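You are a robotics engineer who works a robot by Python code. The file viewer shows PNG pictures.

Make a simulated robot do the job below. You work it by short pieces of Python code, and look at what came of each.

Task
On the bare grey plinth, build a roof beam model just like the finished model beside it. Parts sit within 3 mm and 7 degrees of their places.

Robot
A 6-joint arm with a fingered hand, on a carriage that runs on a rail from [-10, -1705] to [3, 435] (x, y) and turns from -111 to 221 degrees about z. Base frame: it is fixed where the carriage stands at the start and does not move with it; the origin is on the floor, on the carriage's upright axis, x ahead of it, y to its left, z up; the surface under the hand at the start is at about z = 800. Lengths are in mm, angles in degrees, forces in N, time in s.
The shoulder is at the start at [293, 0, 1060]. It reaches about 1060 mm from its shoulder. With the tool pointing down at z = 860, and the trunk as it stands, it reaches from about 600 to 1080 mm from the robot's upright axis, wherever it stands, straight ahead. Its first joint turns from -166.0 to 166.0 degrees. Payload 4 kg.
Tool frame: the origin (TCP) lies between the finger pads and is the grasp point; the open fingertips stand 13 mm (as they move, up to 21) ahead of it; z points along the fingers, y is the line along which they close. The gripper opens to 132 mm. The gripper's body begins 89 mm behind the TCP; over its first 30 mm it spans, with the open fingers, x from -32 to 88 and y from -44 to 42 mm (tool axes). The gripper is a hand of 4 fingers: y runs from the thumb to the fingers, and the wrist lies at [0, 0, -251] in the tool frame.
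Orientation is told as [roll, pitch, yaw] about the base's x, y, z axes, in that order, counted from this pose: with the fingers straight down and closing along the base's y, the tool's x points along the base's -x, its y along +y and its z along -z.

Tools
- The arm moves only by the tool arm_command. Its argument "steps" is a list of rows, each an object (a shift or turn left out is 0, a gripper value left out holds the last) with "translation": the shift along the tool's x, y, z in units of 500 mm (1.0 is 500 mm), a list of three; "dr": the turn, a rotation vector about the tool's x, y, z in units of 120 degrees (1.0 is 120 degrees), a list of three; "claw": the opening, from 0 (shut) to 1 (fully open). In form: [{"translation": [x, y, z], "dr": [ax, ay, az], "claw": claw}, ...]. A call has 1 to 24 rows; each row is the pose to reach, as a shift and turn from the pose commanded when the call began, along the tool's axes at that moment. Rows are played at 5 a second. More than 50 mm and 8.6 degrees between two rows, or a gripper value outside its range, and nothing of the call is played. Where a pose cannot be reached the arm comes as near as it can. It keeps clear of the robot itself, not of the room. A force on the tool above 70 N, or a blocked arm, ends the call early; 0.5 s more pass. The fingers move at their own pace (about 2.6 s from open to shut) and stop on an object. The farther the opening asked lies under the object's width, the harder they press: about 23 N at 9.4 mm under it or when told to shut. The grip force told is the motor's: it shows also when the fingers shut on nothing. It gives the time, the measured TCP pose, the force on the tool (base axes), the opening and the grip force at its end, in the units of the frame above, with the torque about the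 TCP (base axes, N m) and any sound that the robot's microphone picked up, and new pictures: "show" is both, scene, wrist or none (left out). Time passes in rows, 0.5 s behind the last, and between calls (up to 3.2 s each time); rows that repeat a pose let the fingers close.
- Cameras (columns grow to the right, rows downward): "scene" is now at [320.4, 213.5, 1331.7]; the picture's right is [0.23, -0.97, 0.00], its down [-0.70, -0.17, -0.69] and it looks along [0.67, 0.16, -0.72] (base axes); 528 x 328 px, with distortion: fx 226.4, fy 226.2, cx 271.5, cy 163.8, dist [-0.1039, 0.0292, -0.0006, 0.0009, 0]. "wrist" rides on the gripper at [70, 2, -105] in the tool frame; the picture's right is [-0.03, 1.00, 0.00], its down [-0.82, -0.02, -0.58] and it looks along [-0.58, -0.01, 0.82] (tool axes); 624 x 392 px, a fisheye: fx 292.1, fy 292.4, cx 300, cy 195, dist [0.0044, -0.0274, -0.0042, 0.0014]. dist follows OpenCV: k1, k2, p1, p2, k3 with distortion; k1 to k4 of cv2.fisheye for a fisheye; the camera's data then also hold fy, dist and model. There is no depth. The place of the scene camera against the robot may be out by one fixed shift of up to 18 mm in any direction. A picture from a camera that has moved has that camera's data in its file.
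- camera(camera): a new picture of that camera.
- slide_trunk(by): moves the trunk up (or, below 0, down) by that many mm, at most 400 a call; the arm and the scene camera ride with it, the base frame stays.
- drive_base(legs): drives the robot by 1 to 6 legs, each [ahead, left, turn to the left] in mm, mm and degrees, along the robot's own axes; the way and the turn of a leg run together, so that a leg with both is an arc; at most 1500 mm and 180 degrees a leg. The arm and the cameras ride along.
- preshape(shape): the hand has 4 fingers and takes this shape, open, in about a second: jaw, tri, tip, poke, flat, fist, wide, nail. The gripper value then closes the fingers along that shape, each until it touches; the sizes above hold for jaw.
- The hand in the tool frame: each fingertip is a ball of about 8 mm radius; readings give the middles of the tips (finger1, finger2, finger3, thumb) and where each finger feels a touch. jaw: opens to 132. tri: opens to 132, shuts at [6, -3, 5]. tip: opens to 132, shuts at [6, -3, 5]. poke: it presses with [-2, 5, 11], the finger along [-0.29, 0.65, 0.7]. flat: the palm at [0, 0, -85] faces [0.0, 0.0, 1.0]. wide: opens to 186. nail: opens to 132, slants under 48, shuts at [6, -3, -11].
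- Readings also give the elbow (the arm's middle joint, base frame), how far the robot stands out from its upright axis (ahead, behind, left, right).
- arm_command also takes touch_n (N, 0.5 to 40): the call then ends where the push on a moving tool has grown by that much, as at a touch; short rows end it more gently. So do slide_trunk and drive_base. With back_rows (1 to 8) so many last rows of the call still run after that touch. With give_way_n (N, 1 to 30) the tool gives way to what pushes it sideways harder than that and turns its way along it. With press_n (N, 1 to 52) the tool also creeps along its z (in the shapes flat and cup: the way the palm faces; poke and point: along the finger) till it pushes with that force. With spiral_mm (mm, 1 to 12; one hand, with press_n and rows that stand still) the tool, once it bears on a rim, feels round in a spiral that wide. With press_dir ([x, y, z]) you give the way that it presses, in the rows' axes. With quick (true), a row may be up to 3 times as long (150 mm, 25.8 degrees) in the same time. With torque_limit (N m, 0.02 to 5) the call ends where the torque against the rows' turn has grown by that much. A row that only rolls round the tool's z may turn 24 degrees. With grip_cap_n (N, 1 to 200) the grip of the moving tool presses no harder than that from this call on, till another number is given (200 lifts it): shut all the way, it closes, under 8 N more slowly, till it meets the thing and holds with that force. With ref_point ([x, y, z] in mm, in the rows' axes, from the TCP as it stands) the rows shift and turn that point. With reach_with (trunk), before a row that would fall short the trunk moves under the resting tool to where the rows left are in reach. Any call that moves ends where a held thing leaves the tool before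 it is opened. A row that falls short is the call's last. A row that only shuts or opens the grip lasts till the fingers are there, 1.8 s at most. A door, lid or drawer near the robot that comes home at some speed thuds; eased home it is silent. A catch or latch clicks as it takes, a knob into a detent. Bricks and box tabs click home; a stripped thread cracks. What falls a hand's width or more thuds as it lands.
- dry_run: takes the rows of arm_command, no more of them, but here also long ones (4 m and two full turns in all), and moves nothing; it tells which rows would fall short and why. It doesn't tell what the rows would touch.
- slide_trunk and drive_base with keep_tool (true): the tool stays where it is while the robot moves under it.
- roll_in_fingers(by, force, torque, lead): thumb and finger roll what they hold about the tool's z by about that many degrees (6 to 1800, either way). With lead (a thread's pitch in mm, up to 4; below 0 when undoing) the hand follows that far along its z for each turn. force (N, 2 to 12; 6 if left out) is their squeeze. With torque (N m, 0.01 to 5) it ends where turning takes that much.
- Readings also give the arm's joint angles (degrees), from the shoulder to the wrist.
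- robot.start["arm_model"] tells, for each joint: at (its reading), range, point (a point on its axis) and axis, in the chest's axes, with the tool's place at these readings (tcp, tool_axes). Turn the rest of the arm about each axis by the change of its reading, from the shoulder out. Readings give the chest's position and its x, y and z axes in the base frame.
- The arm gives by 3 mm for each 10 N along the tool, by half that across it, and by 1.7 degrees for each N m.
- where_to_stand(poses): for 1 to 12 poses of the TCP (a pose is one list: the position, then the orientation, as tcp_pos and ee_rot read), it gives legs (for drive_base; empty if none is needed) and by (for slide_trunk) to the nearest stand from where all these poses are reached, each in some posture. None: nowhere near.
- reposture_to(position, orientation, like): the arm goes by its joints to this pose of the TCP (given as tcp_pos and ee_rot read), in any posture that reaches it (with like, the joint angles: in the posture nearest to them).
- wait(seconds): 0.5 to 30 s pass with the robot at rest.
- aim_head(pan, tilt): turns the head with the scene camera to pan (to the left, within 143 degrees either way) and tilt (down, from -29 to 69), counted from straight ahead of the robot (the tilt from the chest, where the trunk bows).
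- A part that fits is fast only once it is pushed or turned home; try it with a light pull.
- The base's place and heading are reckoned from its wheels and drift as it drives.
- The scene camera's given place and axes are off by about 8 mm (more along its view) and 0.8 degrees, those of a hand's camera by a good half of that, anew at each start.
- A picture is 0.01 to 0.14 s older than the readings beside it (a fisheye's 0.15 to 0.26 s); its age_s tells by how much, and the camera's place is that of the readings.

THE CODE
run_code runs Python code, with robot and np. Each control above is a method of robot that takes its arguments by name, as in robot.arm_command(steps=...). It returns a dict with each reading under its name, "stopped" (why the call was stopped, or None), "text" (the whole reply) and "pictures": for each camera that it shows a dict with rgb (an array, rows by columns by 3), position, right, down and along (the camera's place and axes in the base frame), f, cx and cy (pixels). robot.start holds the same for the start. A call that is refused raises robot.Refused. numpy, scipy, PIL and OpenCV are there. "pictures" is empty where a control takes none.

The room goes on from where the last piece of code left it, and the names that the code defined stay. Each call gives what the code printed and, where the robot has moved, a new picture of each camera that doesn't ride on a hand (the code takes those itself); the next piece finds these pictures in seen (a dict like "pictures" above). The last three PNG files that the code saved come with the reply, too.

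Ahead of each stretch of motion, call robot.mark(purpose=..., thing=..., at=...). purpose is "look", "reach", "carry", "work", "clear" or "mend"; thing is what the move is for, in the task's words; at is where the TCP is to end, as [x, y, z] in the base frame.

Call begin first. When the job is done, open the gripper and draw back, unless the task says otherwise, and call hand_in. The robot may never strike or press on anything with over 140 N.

Request:
begin()

```text
The code runs in /workdir/runs/start0.
clock: 0.0
tcp_pos: [620.0, 50.6, 1062.3]
ee_rot: [0.0, -0.1, 0.0]
wrist_force: [-0.4, -0.1, -0.4]
ft_torque: [-0.02, 0.0, 0.0]
opening: 132.0
grip_force: 0.1
shape: jaw
fingertips: [[17.7, 73.3, 5.4], [-18.6, 73.9, 4.7], [-18.5, -73.8, 5.5], [17.8, -73.2, 5.7]]
joint angles: [-8.5, -6.0, 0.0, 129.1, 0.0, 56.9, -81.5]
elbow: [288.4, -2.3, 1487.6]
trunk travel left (down, up): [-375.0, 253.0]
robot x, y, heading: [1.8, -0.1, -0.3]
stands out: [674.0, 300.0, 666.0, 1936.0]
chest position: [293.7, 0.5, 1059.4]
chest axes: [[1.0, 0.0, 0.0], [0.0, 1.0, 0.0], [0.0, 0.0, 1.0]]
head pan, tilt: [13.6, 46.0]
at 0 s; pictures: scene
```

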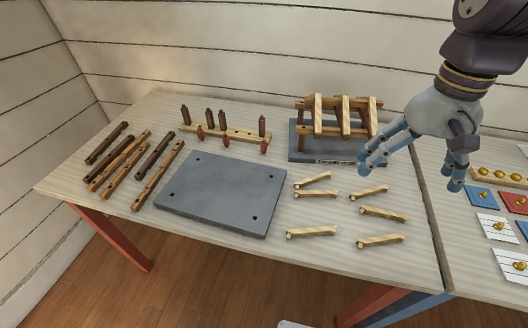

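```python
import cv2, json
from PIL import Image
print({k:(v if k not in('pictures',) else list(v.keys())) for k,v in robot.start.items()})
p=robot.start['pictures']['scene']
print({k:v for k,v in p.items() if k!='rgb'})
def save(rgb,name,s=3,box=None):
    a=rgb
    if box: a=a[box[1]:box[3],box[0]:box[2]]
    a=cv2.resize(a,None,fx=s,fy=s,interpolation=cv2.INTER_CUBIC)
    Image.fromarray(a).save(name)
save(p['rgb'],'a.png',3)
w=robot.camera(camera='wrist')
print(w.keys()); 
pw=w['pictures']['wrist']; print({k:v for k,v in pw.items() if k!='rgb'})
save(pw['rgb'],'b.png',2)
```

```text
{'stopped': None, 'text': 'clock: 0.0\ntcp_pos: [620.0, 50.6, 1062.3]\nee_rot: [0.0, -0.1, 0.0]\nwrist_force: [-0.4, -0.1, -0.4]\nft_torque: [-0.02, 0.0, 0.0]\nopening: 132.0\ngrip_force: 0.1\nshape: jaw\nfingertips: [[17.7, 73.3, 5.4], [-18.6, 73.9, 4.7], [-18.5, -73.8, 5.5], [17.8, -73.2, 5.7]]\njoint angles: [-8.5, -6.0, 0.0, 129.1, 0.0, 56.9, -81.5]\nelbow: [288.4, -2.3, 1487.6]\ntrunk travel left (down, up): [-375.0, 253.0]\nrobot x, y, heading: [1.8, -0.1, -0.3]\nstands out: [674.0, 300.0, 666.0, 1936.0]\nchest position: [293.7, 0.5, 1059.4]\nchest axes: [[1.0, 0.0, 0.0], [0.0, 1.0, 0.0], [0.0, 0.0, 1.0]]\nhead pan, tilt: [13.6, 46.0]', 'clock': 0.0, 'tcp_pos': [620.0, 50.6, 1062.3], 'ee_rot': [0.0, -0.1, 0.0], 'wrist_force': [-0.4, -0.1, -0.4], 'ft_torque': [-0.02, 0.0, 0.0], 'opening': 132.0, 'grip_force': 0.1, 'shape': 'jaw', 'fingertips': [[17.7, 73.3, 5.4], [-18.6, 73.9, 4.7], [-18.5, -73.8, 5.5], [17.8, -73.2, 5.7]], 'joint angles': [-8.5, -6.0, 0.0, 129.1, 0.0, 56.9, -81.5], 'elbow': [288.4, -2.3, 1487.6], 'trunk travel left (down, up)': [-375.0, 253.0], 'robot x, y, heading': [1.8, -0.1, -0.3], 'stands out': [674.0, 300.0, 666.0, 1936.0], 'chest position': [293.7, 0.5, 1059.4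], 'chest axes': [[1.0, 0.0, 0.0], [0.0, 1.0, 0.0], [0.0, 0.0, 1.0]], 'head pan, tilt': [13.6, 46.0], 'pictures': ['scene', 'wrist'], 'arm_model': {'at': [-8.51, -6.02, 0.0, 129.07, 0.0, 56.95, -81.49], 'range': [[-164.0, 164.0], [-84.0, 118.0], [0.0, 0.0], [2.0, 147.0], [-164.0, 164.0], [-115.0, 115.0], [-172.0, 172.0]], 'point': [[0.0, 0.0, -162.5], [0.0, 0.0, 0.0], [-13.2, -2.0, 126.5], [-4.6, -0.7, 425.9], [116.8, 17.5, 393.8], [328.7, 49.2, 254.4], [328.7, 49.2, 184.4]], 'axis': [[0.0, 0.0, -1.0], [-0.148, 0.989, 0.0], [0.0, 0.0, 0.0], [-0.148, 0.989, 0.0], [0.829, 0.1241, -0.5453], [-0.148, 0.989, 0.0], [0.0001, 0.0, -1.0]], 'slides': [False, False, False, False, False, False, False], 'tcp': [328.7, 49.2, 3.0], 'tool_axes': [[-1.0, 0.0, -0.0001], [0.0, 1.0, 0.0], [0.0001, 0.0, -1.0]]}}
{'position': array([ 320.4,  213.5, 1331.7]), 'right': array([ 0.2348, -0.972 ,  0.    ]), 'down': array([-0.6998, -0.1691, -0.694 ]), 'along': array([ 0.6746,  0.163 , -0.7199]), 'f': 226.4, 'cx': 271.5, 'cy': 163.8, 'fy': 226.2, 'dist': array([-0.1039,  0.0292, -0.0006,  0.0009,  0.    ]), 'model': 'radial', 'age_s': 0.043}
dict_keys(['stopped', 'text', 'taken', 'pictures'])
{'position': array([ 553. ,   50.7, 1167.6]), 'right': array([2.630e-02, 9.997e-01, 3.000e-04]), 'down': array([ 0.8161, -0.0216,  0.5774]), 'along': array([ 0.5773, -0.0149, -0.8164]), 'f': 292.1, 'cx': 300.0, 'cy': 195.0, 'fy': 292.4, 'dist': array([ 0.0044, -0.0274, -0.0042,  0.0014]), 'model': 'fisheye', 'age_s': 0.185}
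at 0 s; pictures: a.png, b.png
```

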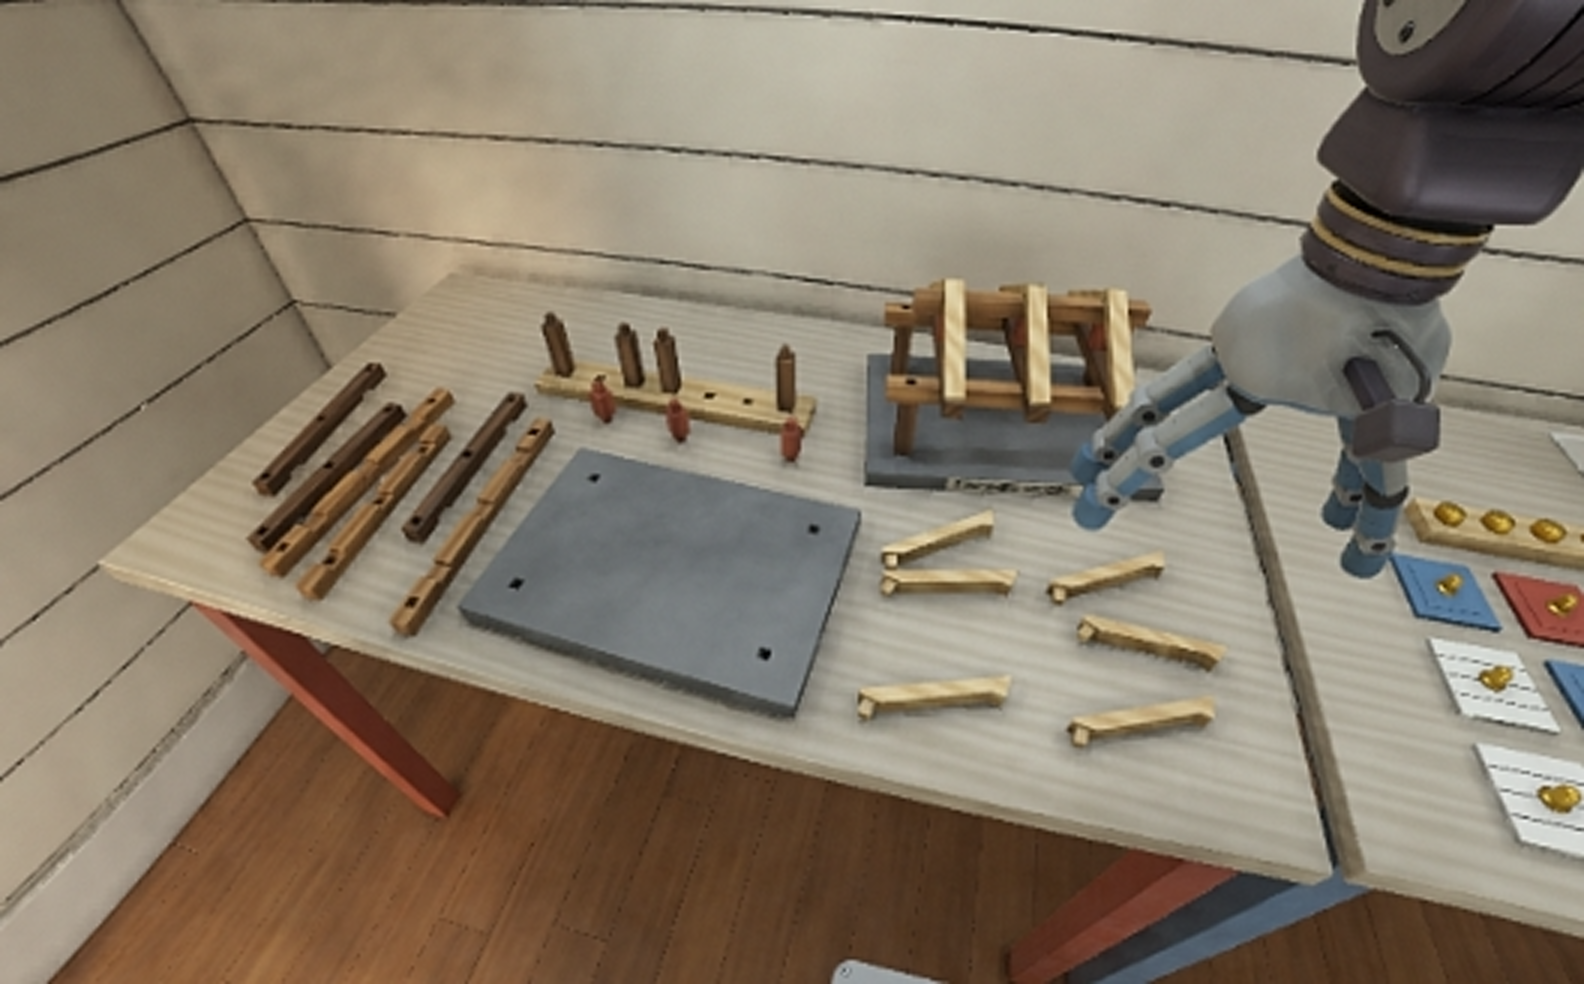

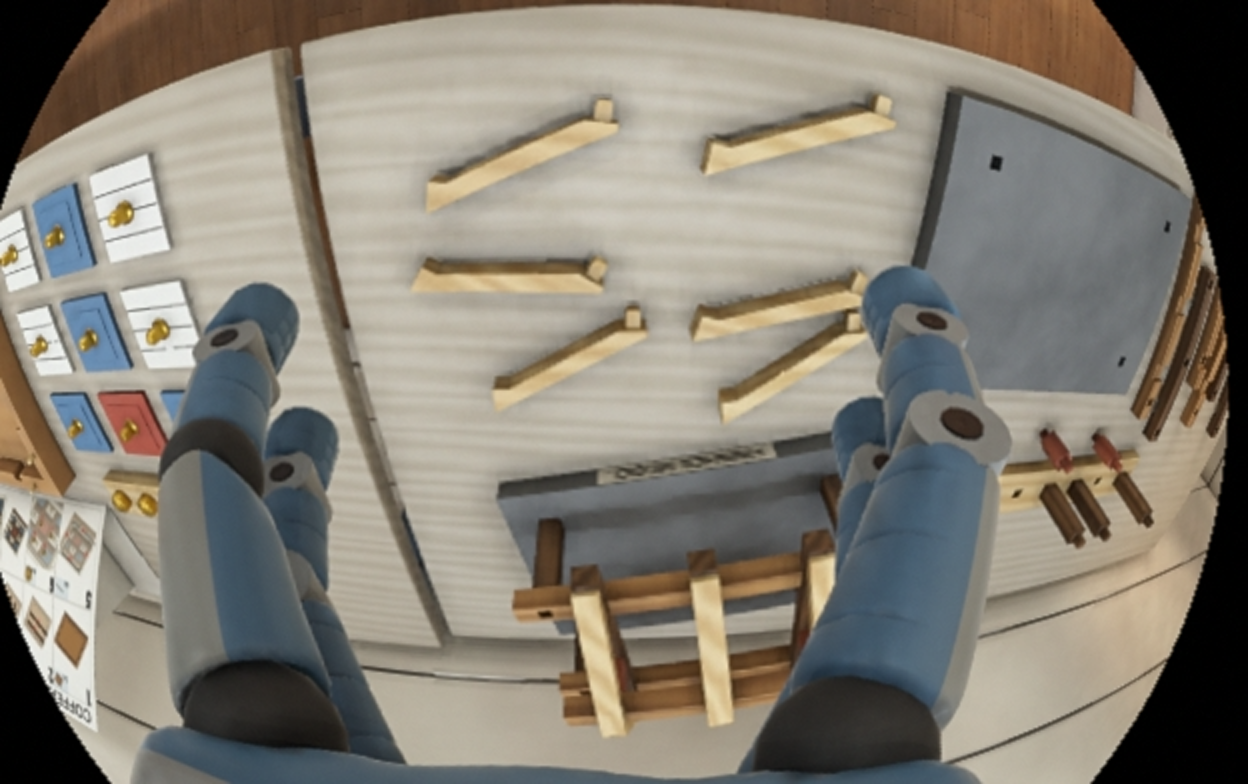

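```python
import numpy as np
from scipy.spatial.transform import Rotation as Rot
def camR(c): return np.stack([np.array(c['right'],float),np.array(c['down'],float),np.array(c['along'],float)])
def proj(c,P):
    P=np.atleast_2d(np.array(P,float)); q=(P-np.array(c['position']))@camR(c).T
    d=c['dist']
    if c['model']=='fisheye':
        r=np.hypot(q[:,0],q[:,1])+1e-12; th=np.arctan2(r,q[:,2])
        td=th*(1+d[0]*th**2+d[1]*th**4+d[2]*th**6+d[3]*th**8)
        return np.stack([c['f']*td*q[:,0]/r+c['cx'],c['fy']*td*q[:,1]/r+c['cy']],1)
    x=q[:,0]/q[:,2];y=q[:,1]/q[:,2];r2=x*x+y*y
    k=1+d[0]*r2+d[1]*r2*r2+d[4]*r2**3
    xd=x*k+2*d[2]*x*y+d[3]*(r2+2*x*x); yd=y*k+d[2]*(r2+2*y*y)+2*d[3]*x*y
    return np.stack([c['f']*xd+c['cx'],c['fy']*yd+c['cy']],1)
def ray(c,uv):
    uv=np.atleast_2d(np.array(uv,float)); d=c['dist']
    xd=(uv[:,0]-c['cx'])/c['f']; yd=(uv[:,1]-c['cy'])/c['fy']
    if c['model']=='fisheye':
        td=np.hypot(xd,yd)+1e-12; th=td.copy()
        for i in range(20):
            f=th*(1+d[0]*th**2+d[1]*th**4+d[2]*th**6+d[3]*th**8)-td
            fp=1+3*d[0]*th**2+5*d[1]*th**4+7*d[2]*th**6+9*d[3]*th**8
            th=th-f/fp
        q=np.stack([np.sin(th)*xd/td,np.sin(th)*yd/td,np.cos(th)],1)
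    else:
        x=xd.copy();y=yd.copy()
        for i in range(50):
            r2=x*x+y*y;k=1+d[0]*r2+d[1]*r2*r2+d[4]*r2**3
            x=(xd-(2*d[2]*x*y+d[3]*(r2+2*x*x)))/k; y=(yd-(d[2]*(r2+2*y*y)+2*d[3]*x*y))/k
        q=np.stack([x,y,np.ones_like(x)],1); q/=np.linalg.norm(q,axis=1)[:,None]
    return q@camR(c)
def onz(c,uv,z):
    r=ray(c,uv);o=np.array(c['position']); t=(z-o[2])/r[:,2]; return o+r*t[:,None]
def ortho(c,x0,x1,y0,y1,z,s=2,interp=cv2.INTER_CUBIC):
    xs=np.arange(x1,x0,-1/s);ys=np.arange(y1,y0,-1/s)
    X,Y=np.meshgrid(xs,ys,indexing='ij')
    uv=proj(c,np.stack([X.ravel(),Y.ravel(),np.full(X.size,z)],1)).astype(np.float32).reshape(X.shape+(2,))
    return cv2.remap(c['rgb'],uv[...,0],uv[...,1],interp)
S0=p;W0=pw
save(p['rgb'],'a.png',10,(275,80,405,175))
save(p['rgb'],'b.png',8,(75,95,285,225))
im=ortho(p,450,1200,-150,900,800,1.4); Image.fromarray(im).save('c.png')
print(onz(p,[(198/1,159),(271,176.3),(255,217.7),(172,194.3)],820))
```

```text
[[764.88883094 566.17683719 820.        ]
 [749.18089428 318.63930418 820.        ]
 [602.92516484 325.37492156 820.        ]
 [616.70072081 575.37490505 820.        ]]
at 0 s; pictures: a.png, b.png, c.png
```

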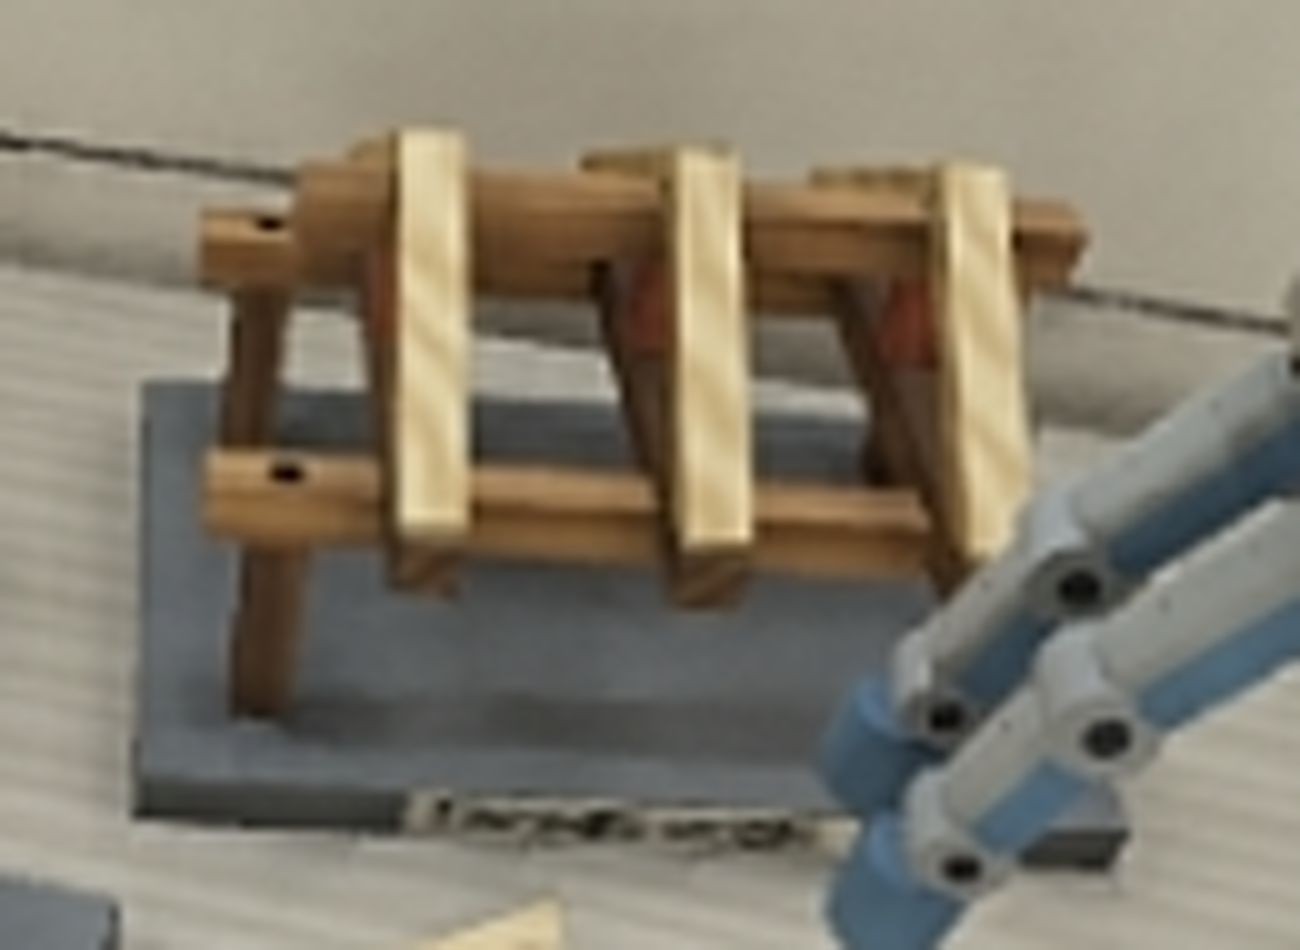

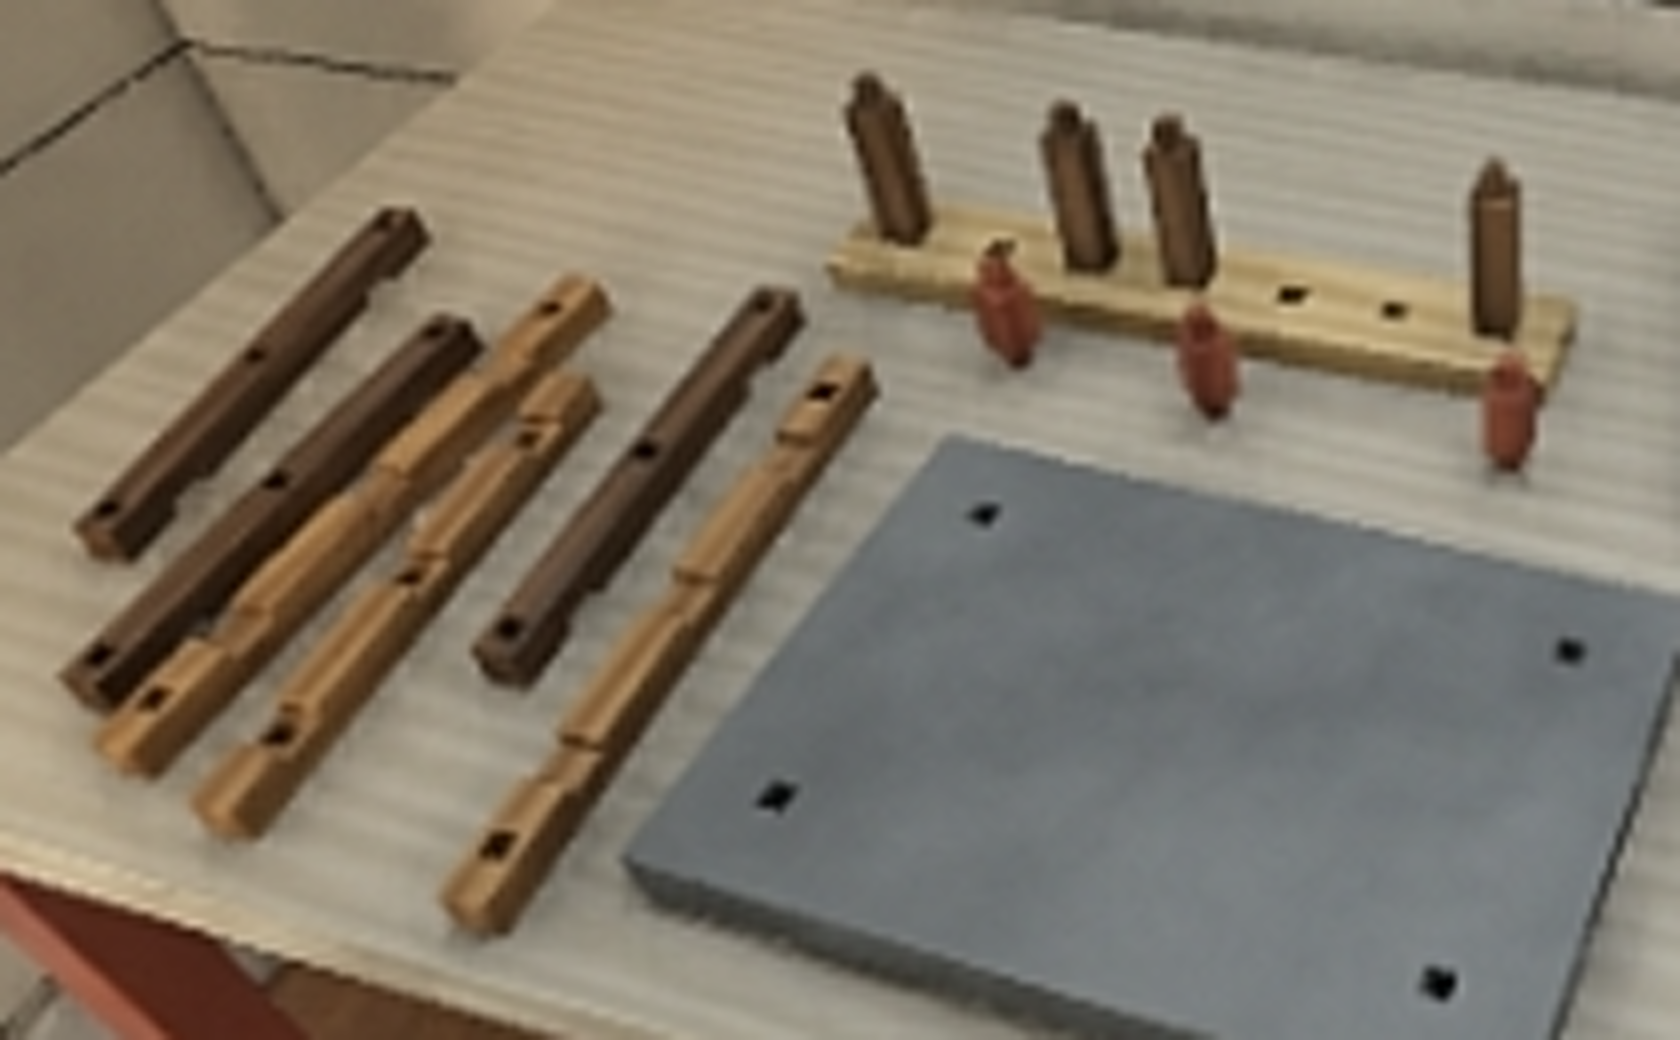

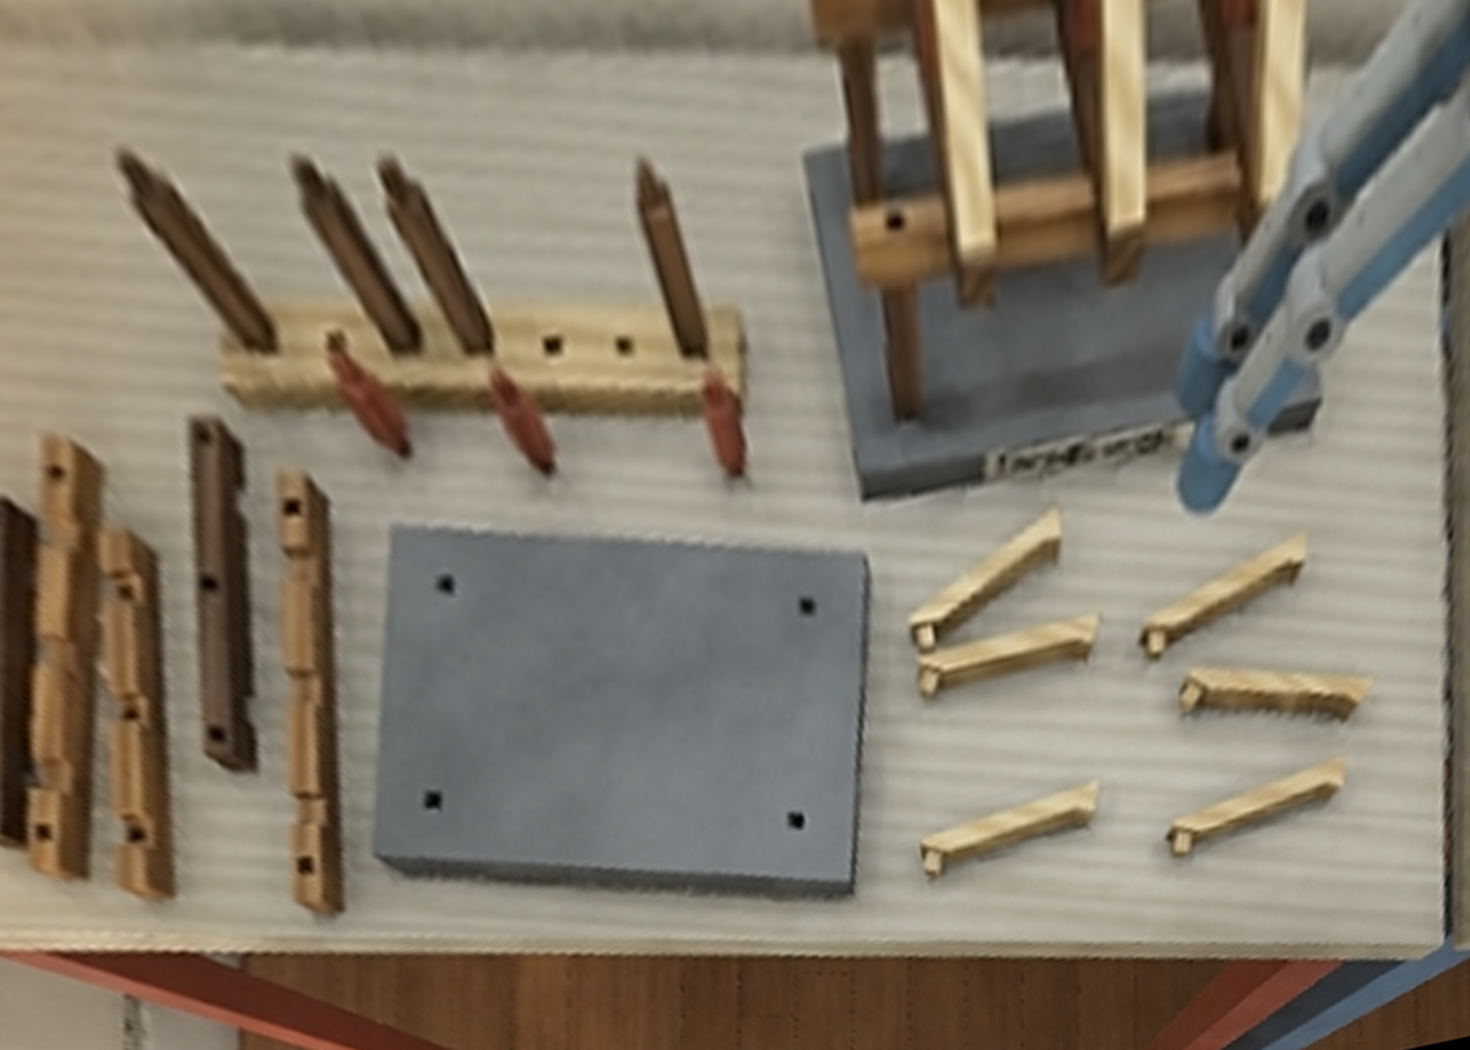

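```python
import time, os
print(os.cpu_count())
def grab(cam,n=4):
    cs=[robot.camera(camera=cam)['pictures'][cam] for i in range(n)]
    c=dict(cs[-1]); c['rgb']=np.clip(np.mean([k['rgb'].astype(np.float32) for k in cs],0)+0.5,0,255).astype(np.uint8)
    c['nz']=float(np.std(cs[0]['rgb'].astype(float)-cs[-1]['rgb'].astype(float)))
    return c
t=time.time();W0=grab('wrist');S0=grab('scene');print(time.time()-t,W0['nz'],S0['nz'])
Image.fromarray(ortho(W0,540,860,-100,280,812,4)).save('a.png')
save(W0['rgb'],'b.png',7,(235,200,445,380))
print(robot.wait.__doc__, [m for m in dir(robot) if not m.startswith('_')])
```

```text
2
5.12094259262085 7.801687205114185 1.0889577180263126
None ['Refused', 'start']
at 0 s; pictures: a.png, b.png
```

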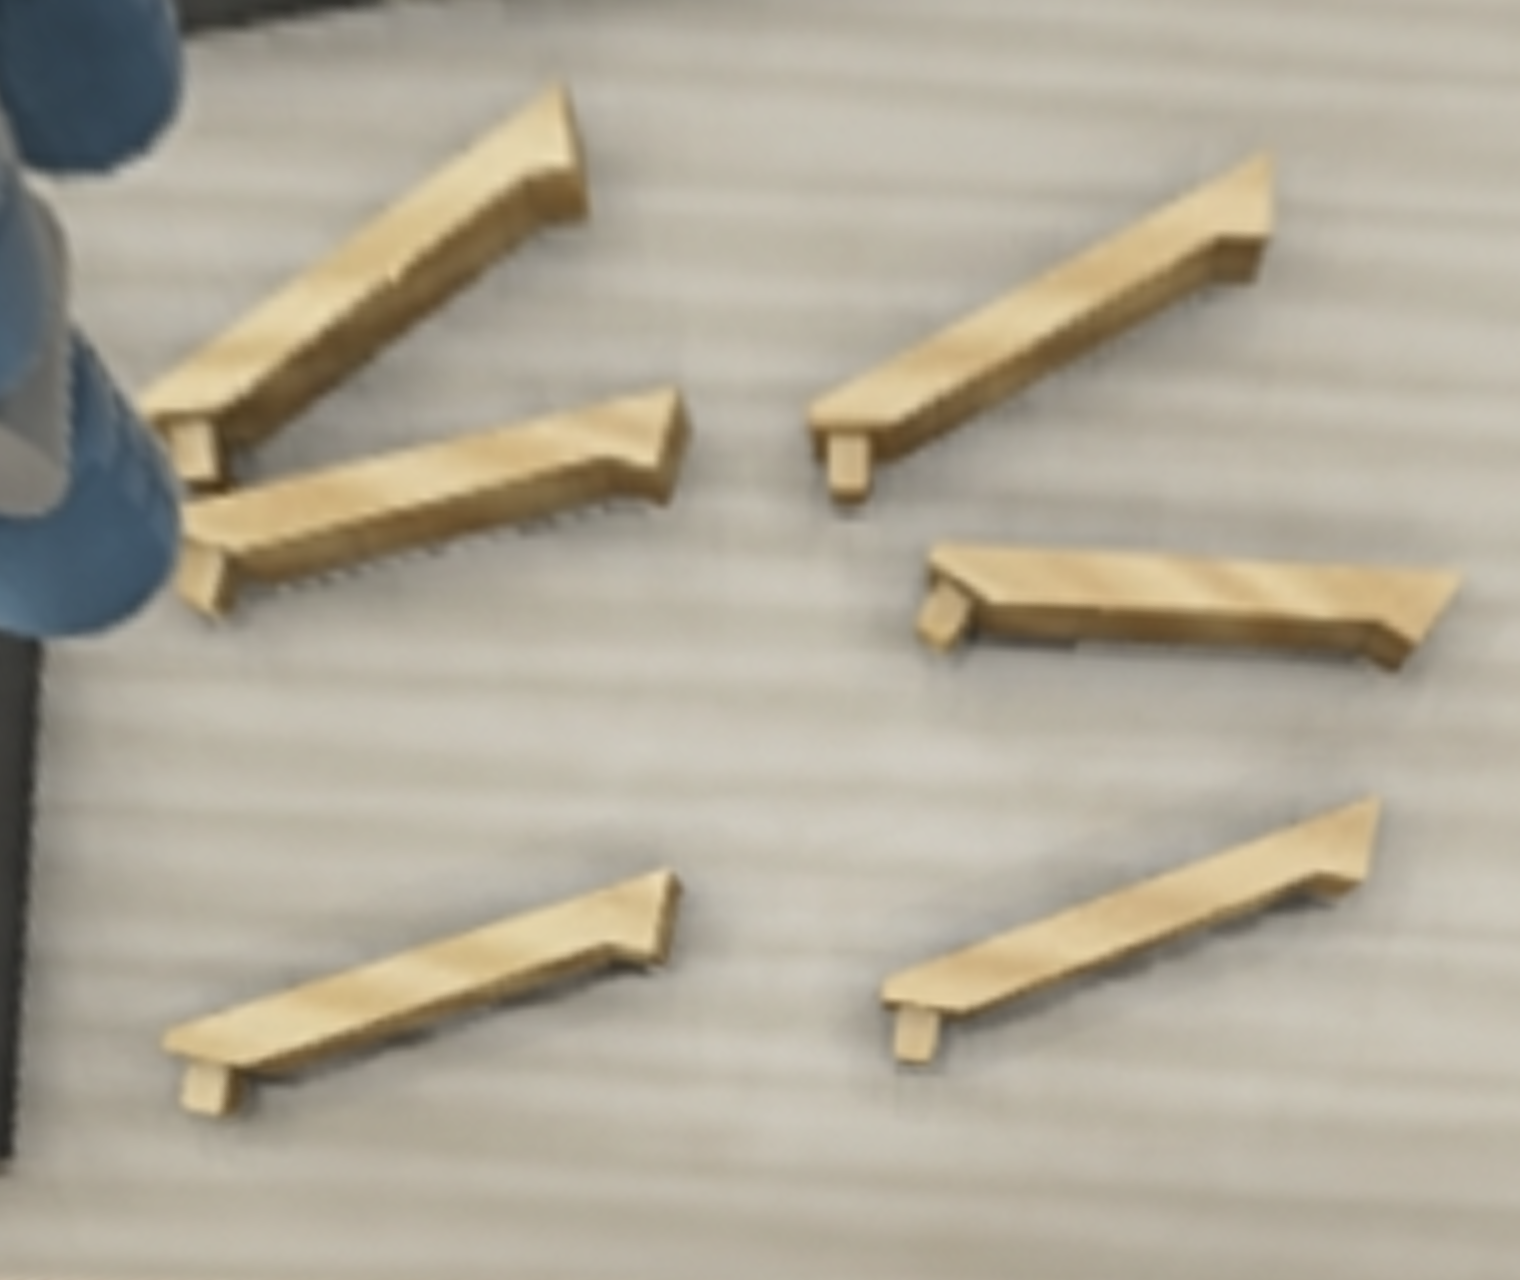

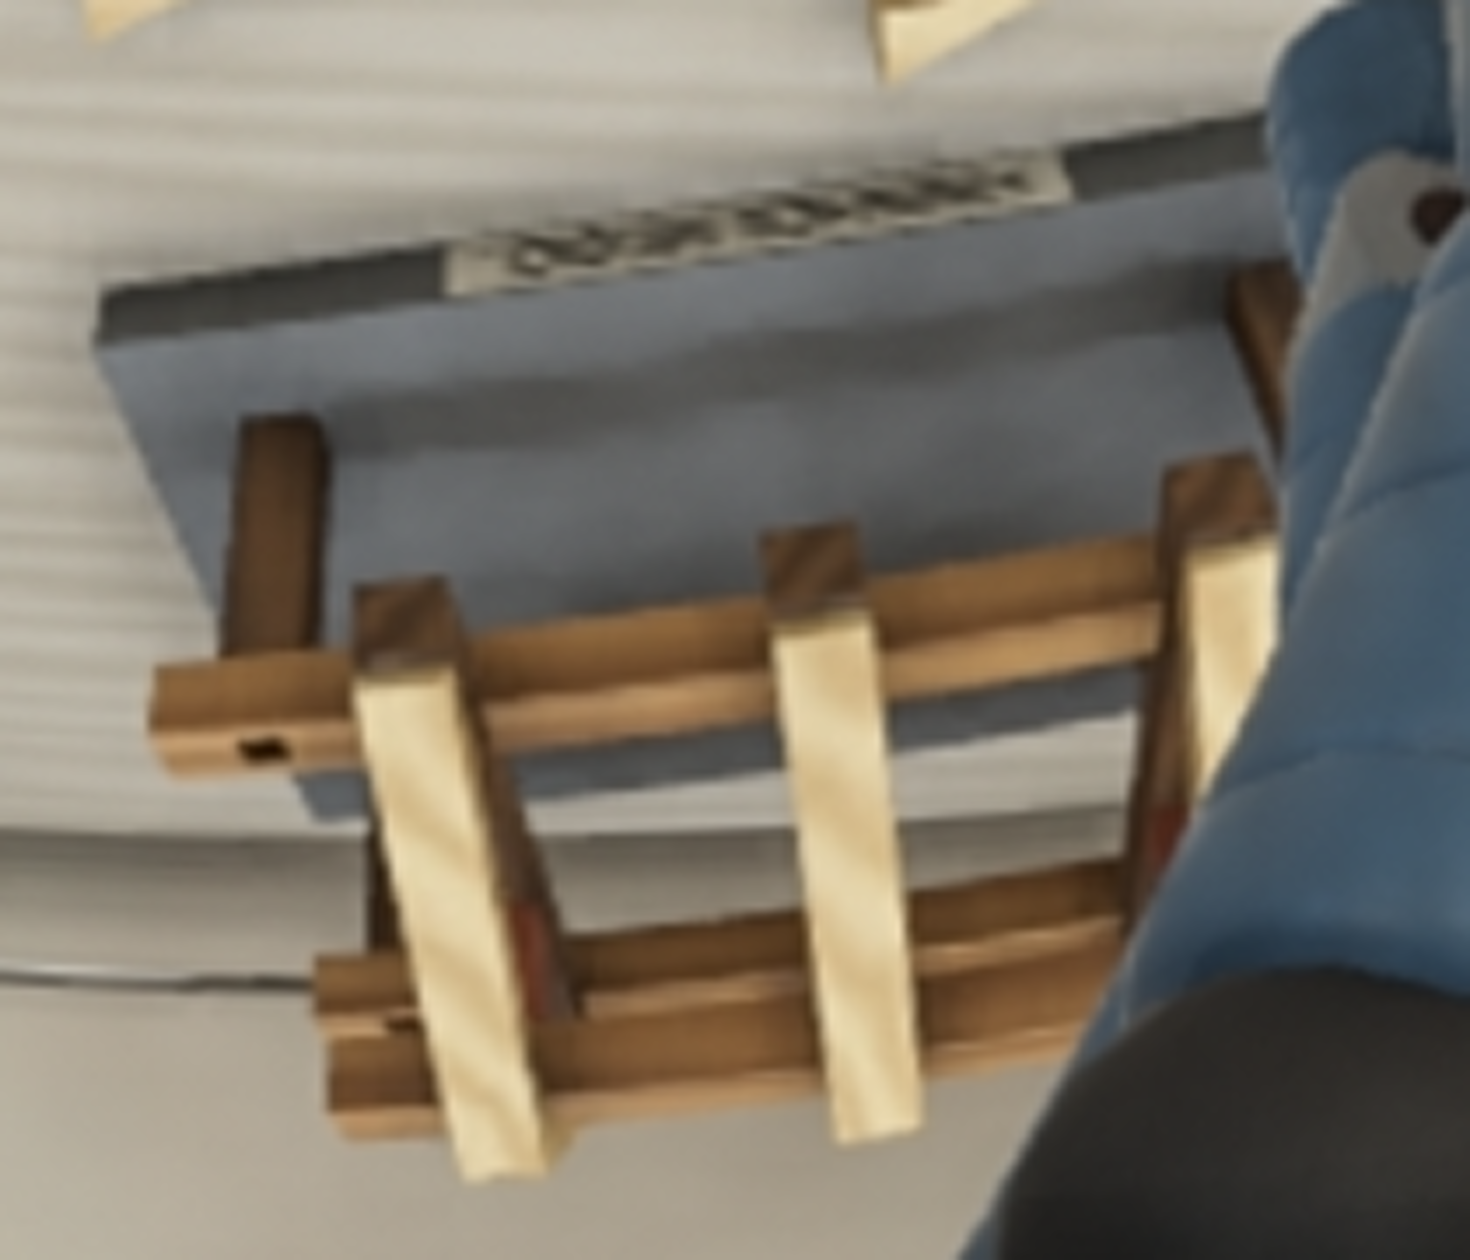

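```python
AM=robot.start['arm_model']
def fk(q,full=False):
    R=np.eye(3);t=np.zeros(3);pts=[]
    for i in range(7):
        a=np.array(AM['axis'][i],float);pt=np.array(AM['point'][i],float)
        pts.append(R@pt+t)
        if np.linalg.norm(a)<0.5: continue
        Ri=Rot.from_rotvec(a/np.linalg.norm(a)*np.radians(q[i]-AM['at'][i])).as_matrix()
        t=R@(pt-Ri@pt)+t;R=R@Ri
    P=R@np.array(AM['tcp'])+t;T=R@np.array(AM['tool_axes']).T
    return (P,T,pts) if full else (P,T)
R0=np.diag([-1.,1,-1])
def rpy2R(r): return Rot.from_euler('xyz',r,degrees=True).as_matrix()@R0
def R2rpy(R): return Rot.from_matrix(R@R0.T).as_euler('xyz',degrees=True)
from scipy.optimize import least_squares
JI=[0,1,3,4,5,6]; RNG=np.array(AM['range'])
def ik(P,R,chest,q0=None,head=0):
    H=Rot.from_euler('z',head,degrees=True).as_matrix()
    Pl=H.T@(np.array(P)-np.array(chest));Rl=H.T@R
    q0=np.array(AM['at'] if q0 is None else q0,float)
    def f(x):
        q=q0.copy();q[JI]=x;p_,r_=fk(q)
        return np.r_[p_-Pl,200*Rot.from_matrix(r_@Rl.T).as_rotvec()]
    s=least_squares(f,q0[JI]);q=q0.copy();q[JI]=s.x
    return q,np.linalg.norm(s.fun),np.min(np.minimum(q-RNG[:,0],RNG[:,1]-q)[JI])
np.set_printoptions(precision=2,suppress=True,linewidth=160)
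q=np.array(AM['at']);q[3]=147;print('min',np.linalg.norm(fk(q,1)[2][5]));q[3]=10;print('max',np.linalg.norm(fk(q,1)[2][5]))
def z8(u,v): return (75+(u+.5)/8-.5,95+(v+.5)/8-.5)
for n,l,z in [('tie1',[(108,510),(255,355),(388,222)],820),('tie2',[(97,655),(275,480),(435,332)],820),('tie3',[(510,627),(645,450),(763,303)],820),('plate1',[(153,696),(549,307)],820),('ridge',[(280,735),(410,576),(527,440)],816),('plate2',[(497,846),(822,391)],820),('plinth',[(776,796),(984,513),(1570,650),(1439,984)],820),('rack',[(905,232),(1000,246),(1090,258),(1188,273),(1292,294),(1393,309),(1495,326)],818),('king',[(1020,362),(1217,412),(1509,463)],800)]:
    print(n,onz(S0,[z8(*k) for k in l],z)[:,:2].round(0).tolist())
a=robot.camera(camera='wrist');b=robot.camera(camera='wrist');print(a['text'],a['taken'])
A=a['pictures']['wrist'];B=b['pictures']['wrist'];print(A['position'],B['position'],A['rgb'].mean(),B['rgb'].mean(),np.std(A['rgb'].astype(float)-B['rgb']))
save(np.clip(128+4*(A['rgb'].astype(float)-B['rgb']),0,255).astype(np.uint8),'a.png',2)
Image.fromarray(ortho(S0,500,1100,250,1100,820,1.8)).save('b.png')
```

```text
min 307.4841694212284
max 804.0008875238865
tie1 [[677.0, 948.0], [780.0, 959.0], [885.0, 967.0]]
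tie2 [[608.0, 886.0], [711.0, 886.0], [814.0, 881.0]]
tie3 [[663.0, 725.0], [766.0, 731.0], [869.0, 735.0]]
plate1 [[596.0, 846.0], [843.0, 837.0]]
ridge [[595.0, 785.0], [680.0, 790.0], [763.0, 792.0]]
plate2 [[572.0, 664.0], [819.0, 674.0]]
plinth [[617.0, 577.0], [766.0, 568.0], [751.0, 320.0], [603.0, 327.0]]
rack [[936.0, 698.0], [936.0, 646.0], [937.0, 599.0], [937.0, 549.0], [933.0, 496.0], [933.0, 447.0], [932.0, 398.0]]
king [[878.0, 611.0], [866.0, 509.0], [865.0, 374.0]]
taken 
[ 553.    50.7 1167.6] [ 553.    50.7 1167.6] 132.37899414573522 124.38177682932147 3.656903433084915
at 0 s; pictures: a.png, b.png
```

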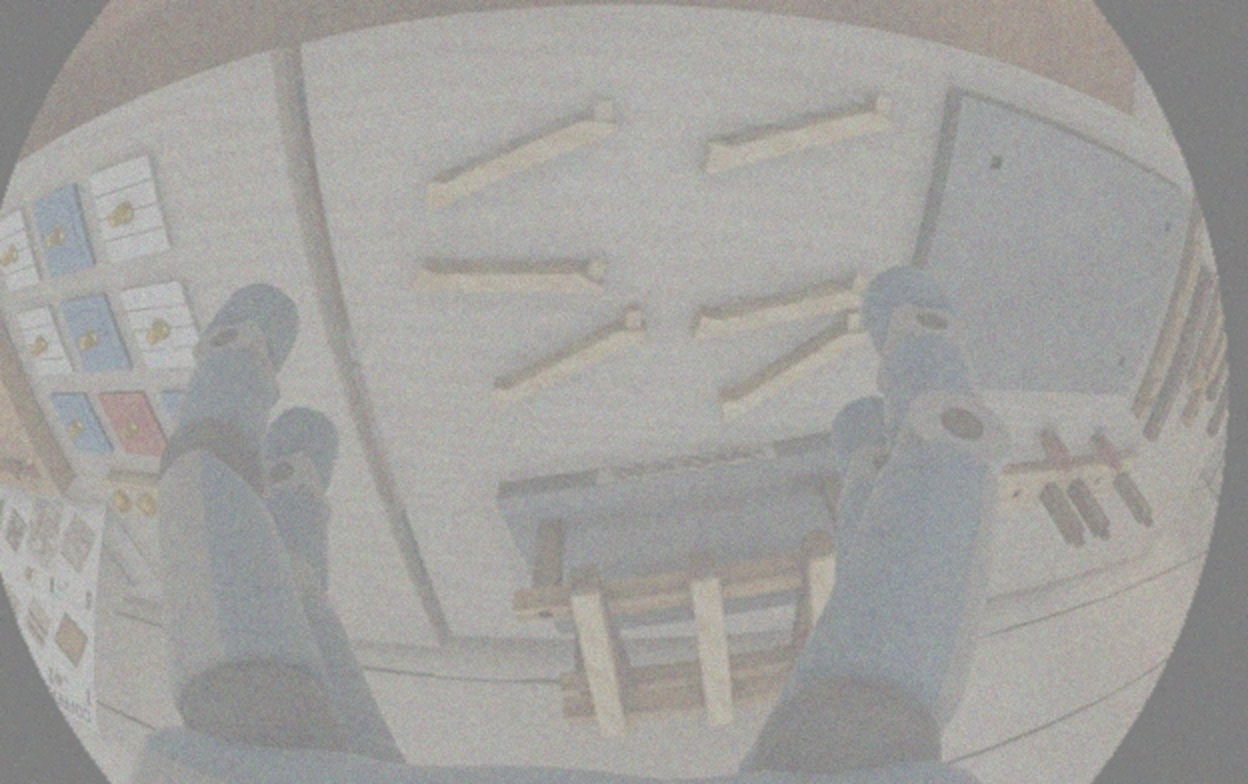

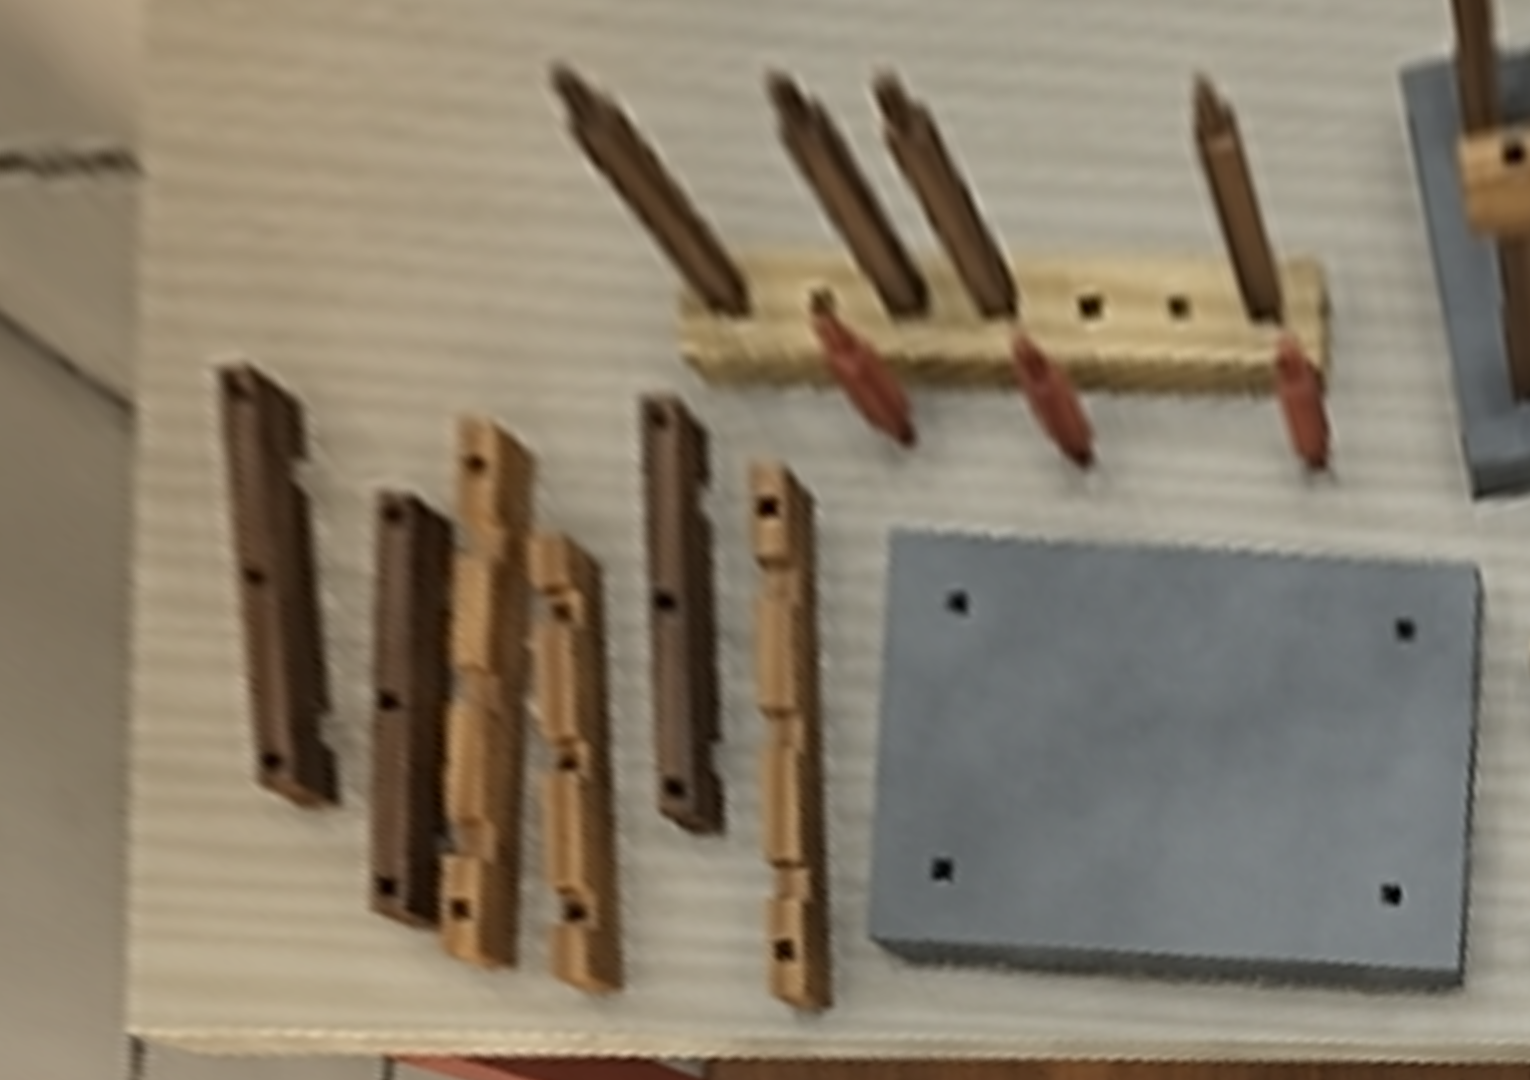

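```python
LOG=[]
def show(r,keys=('clock','tcp_pos','ee_rot','wrist_force','ft_torque','opening','grip_force')):
    print(r['stopped'],{k:r.get(k) for k in keys})
robot.mark(purpose='reach',thing='post',at=[620,450,1062])
r=robot.drive_base(legs=[[0,400,0]]);print(r['text']);LOG.append(r)
r=robot.preshape(shape='tip');print(r['text']);LOG.append(r)
def grab(cam,n=3):
    cs=[robot.camera(camera=cam)['pictures'][cam] for i in range(n)]
    c=dict(cs[-1]); c['rgb']=np.clip(np.mean([k['rgb'].astype(np.float32) for k in cs],0)+0.5,0,255).astype(np.uint8)
    return c
W1=grab('wrist');S1=grab('scene')
print({k:v for k,v in W1.items() if k!='rgb'},S1['position'])
save(W1['rgb'],'a.png',2.5);save(S1['rgb'],'b.png',3)
```

```text
clock: 2.6
tcp_pos: [623.8, 445.7, 1062.5]
ee_rot: [0.0, -0.1, 0.0]
wrist_force: [-0.4, 0.6, -0.5]
ft_torque: [-0.02, 0.01, -0.02]
opening: 132.0
grip_force: 0.1
shape: jaw
fingertips: [[17.7, 73.3, 5.4], [-18.6, 73.9, 4.7], [-18.5, -73.8, 5.5], [17.8, -73.2, 5.7]]
joint angles: [-8.5, -6.0, 0.0, 129.1, 0.0, 57.0, -81.5]
elbow: [290.9, 396.3, 1487.8]
trunk travel left (down, up): [-375.0, 253.0]
robot x, y, heading: [2.8, 396.8, 0.1]
stands out: [674.0, 300.0, 269.0, 2333.0]
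chest position: [295.8, 397.5, 1060.4]
chest axes: [[1.0, 0.0, 0.0], [0.0, 1.0, 0.0], [0.0, 0.0, 1.0]]
head pan, tilt: [13.6, 46.0]
clock: 3.5
tcp_pos: [624.8, 446.1, 1062.9]
ee_rot: [0.0, -0.1, 0.0]
wrist_force: [-0.3, 0.2, -0.8]
ft_torque: [0.0, -0.02, 0.0]
opening: 132.0
grip_force: 0.0
shape: tip
fingertips: [[17.7, 73.3, 5.4], [-18.6, 73.9, 4.7], [-18.5, -73.8, 5.5], [17.8, -73.2, 5.7]]
joint angles: [-8.5, -6.0, 0.0, 129.1, 0.0, 56.9, -81.5]
elbow: [288.9, 395.1, 1486.8]
trunk travel left (down, up): [-375.0, 253.0]
robot x, y, heading: [3.5, 396.8, -0.1]
stands out: [674.0, 300.0, 268.0, 2333.0]
chest position: [295.4, 397.7, 1058.9]
chest axes: [[1.0, 0.0, 0.0], [0.0, 1.0, 0.0], [0.0, 0.0, 1.0]]
head pan, tilt: [13.6, 46.0]
{'position': array([ 553.8,  448.8, 1168.5]), 'right': array([0.03, 1.  , 0.  ]), 'down': array([ 0.82, -0.02,  0.58]), 'along': array([ 0.58, -0.01, -0.82]), 'f': 292.1, 'cx': 300.0, 'cy': 195.0, 'fy': 292.4, 'dist': array([ 0.  , -0.03, -0.  ,  0.  ]), 'model': 'fisheye', 'age_s': 0.165} [ 322.8  611.  1331.7]
at 3 s; pictures: scene, a.png, b.png
```

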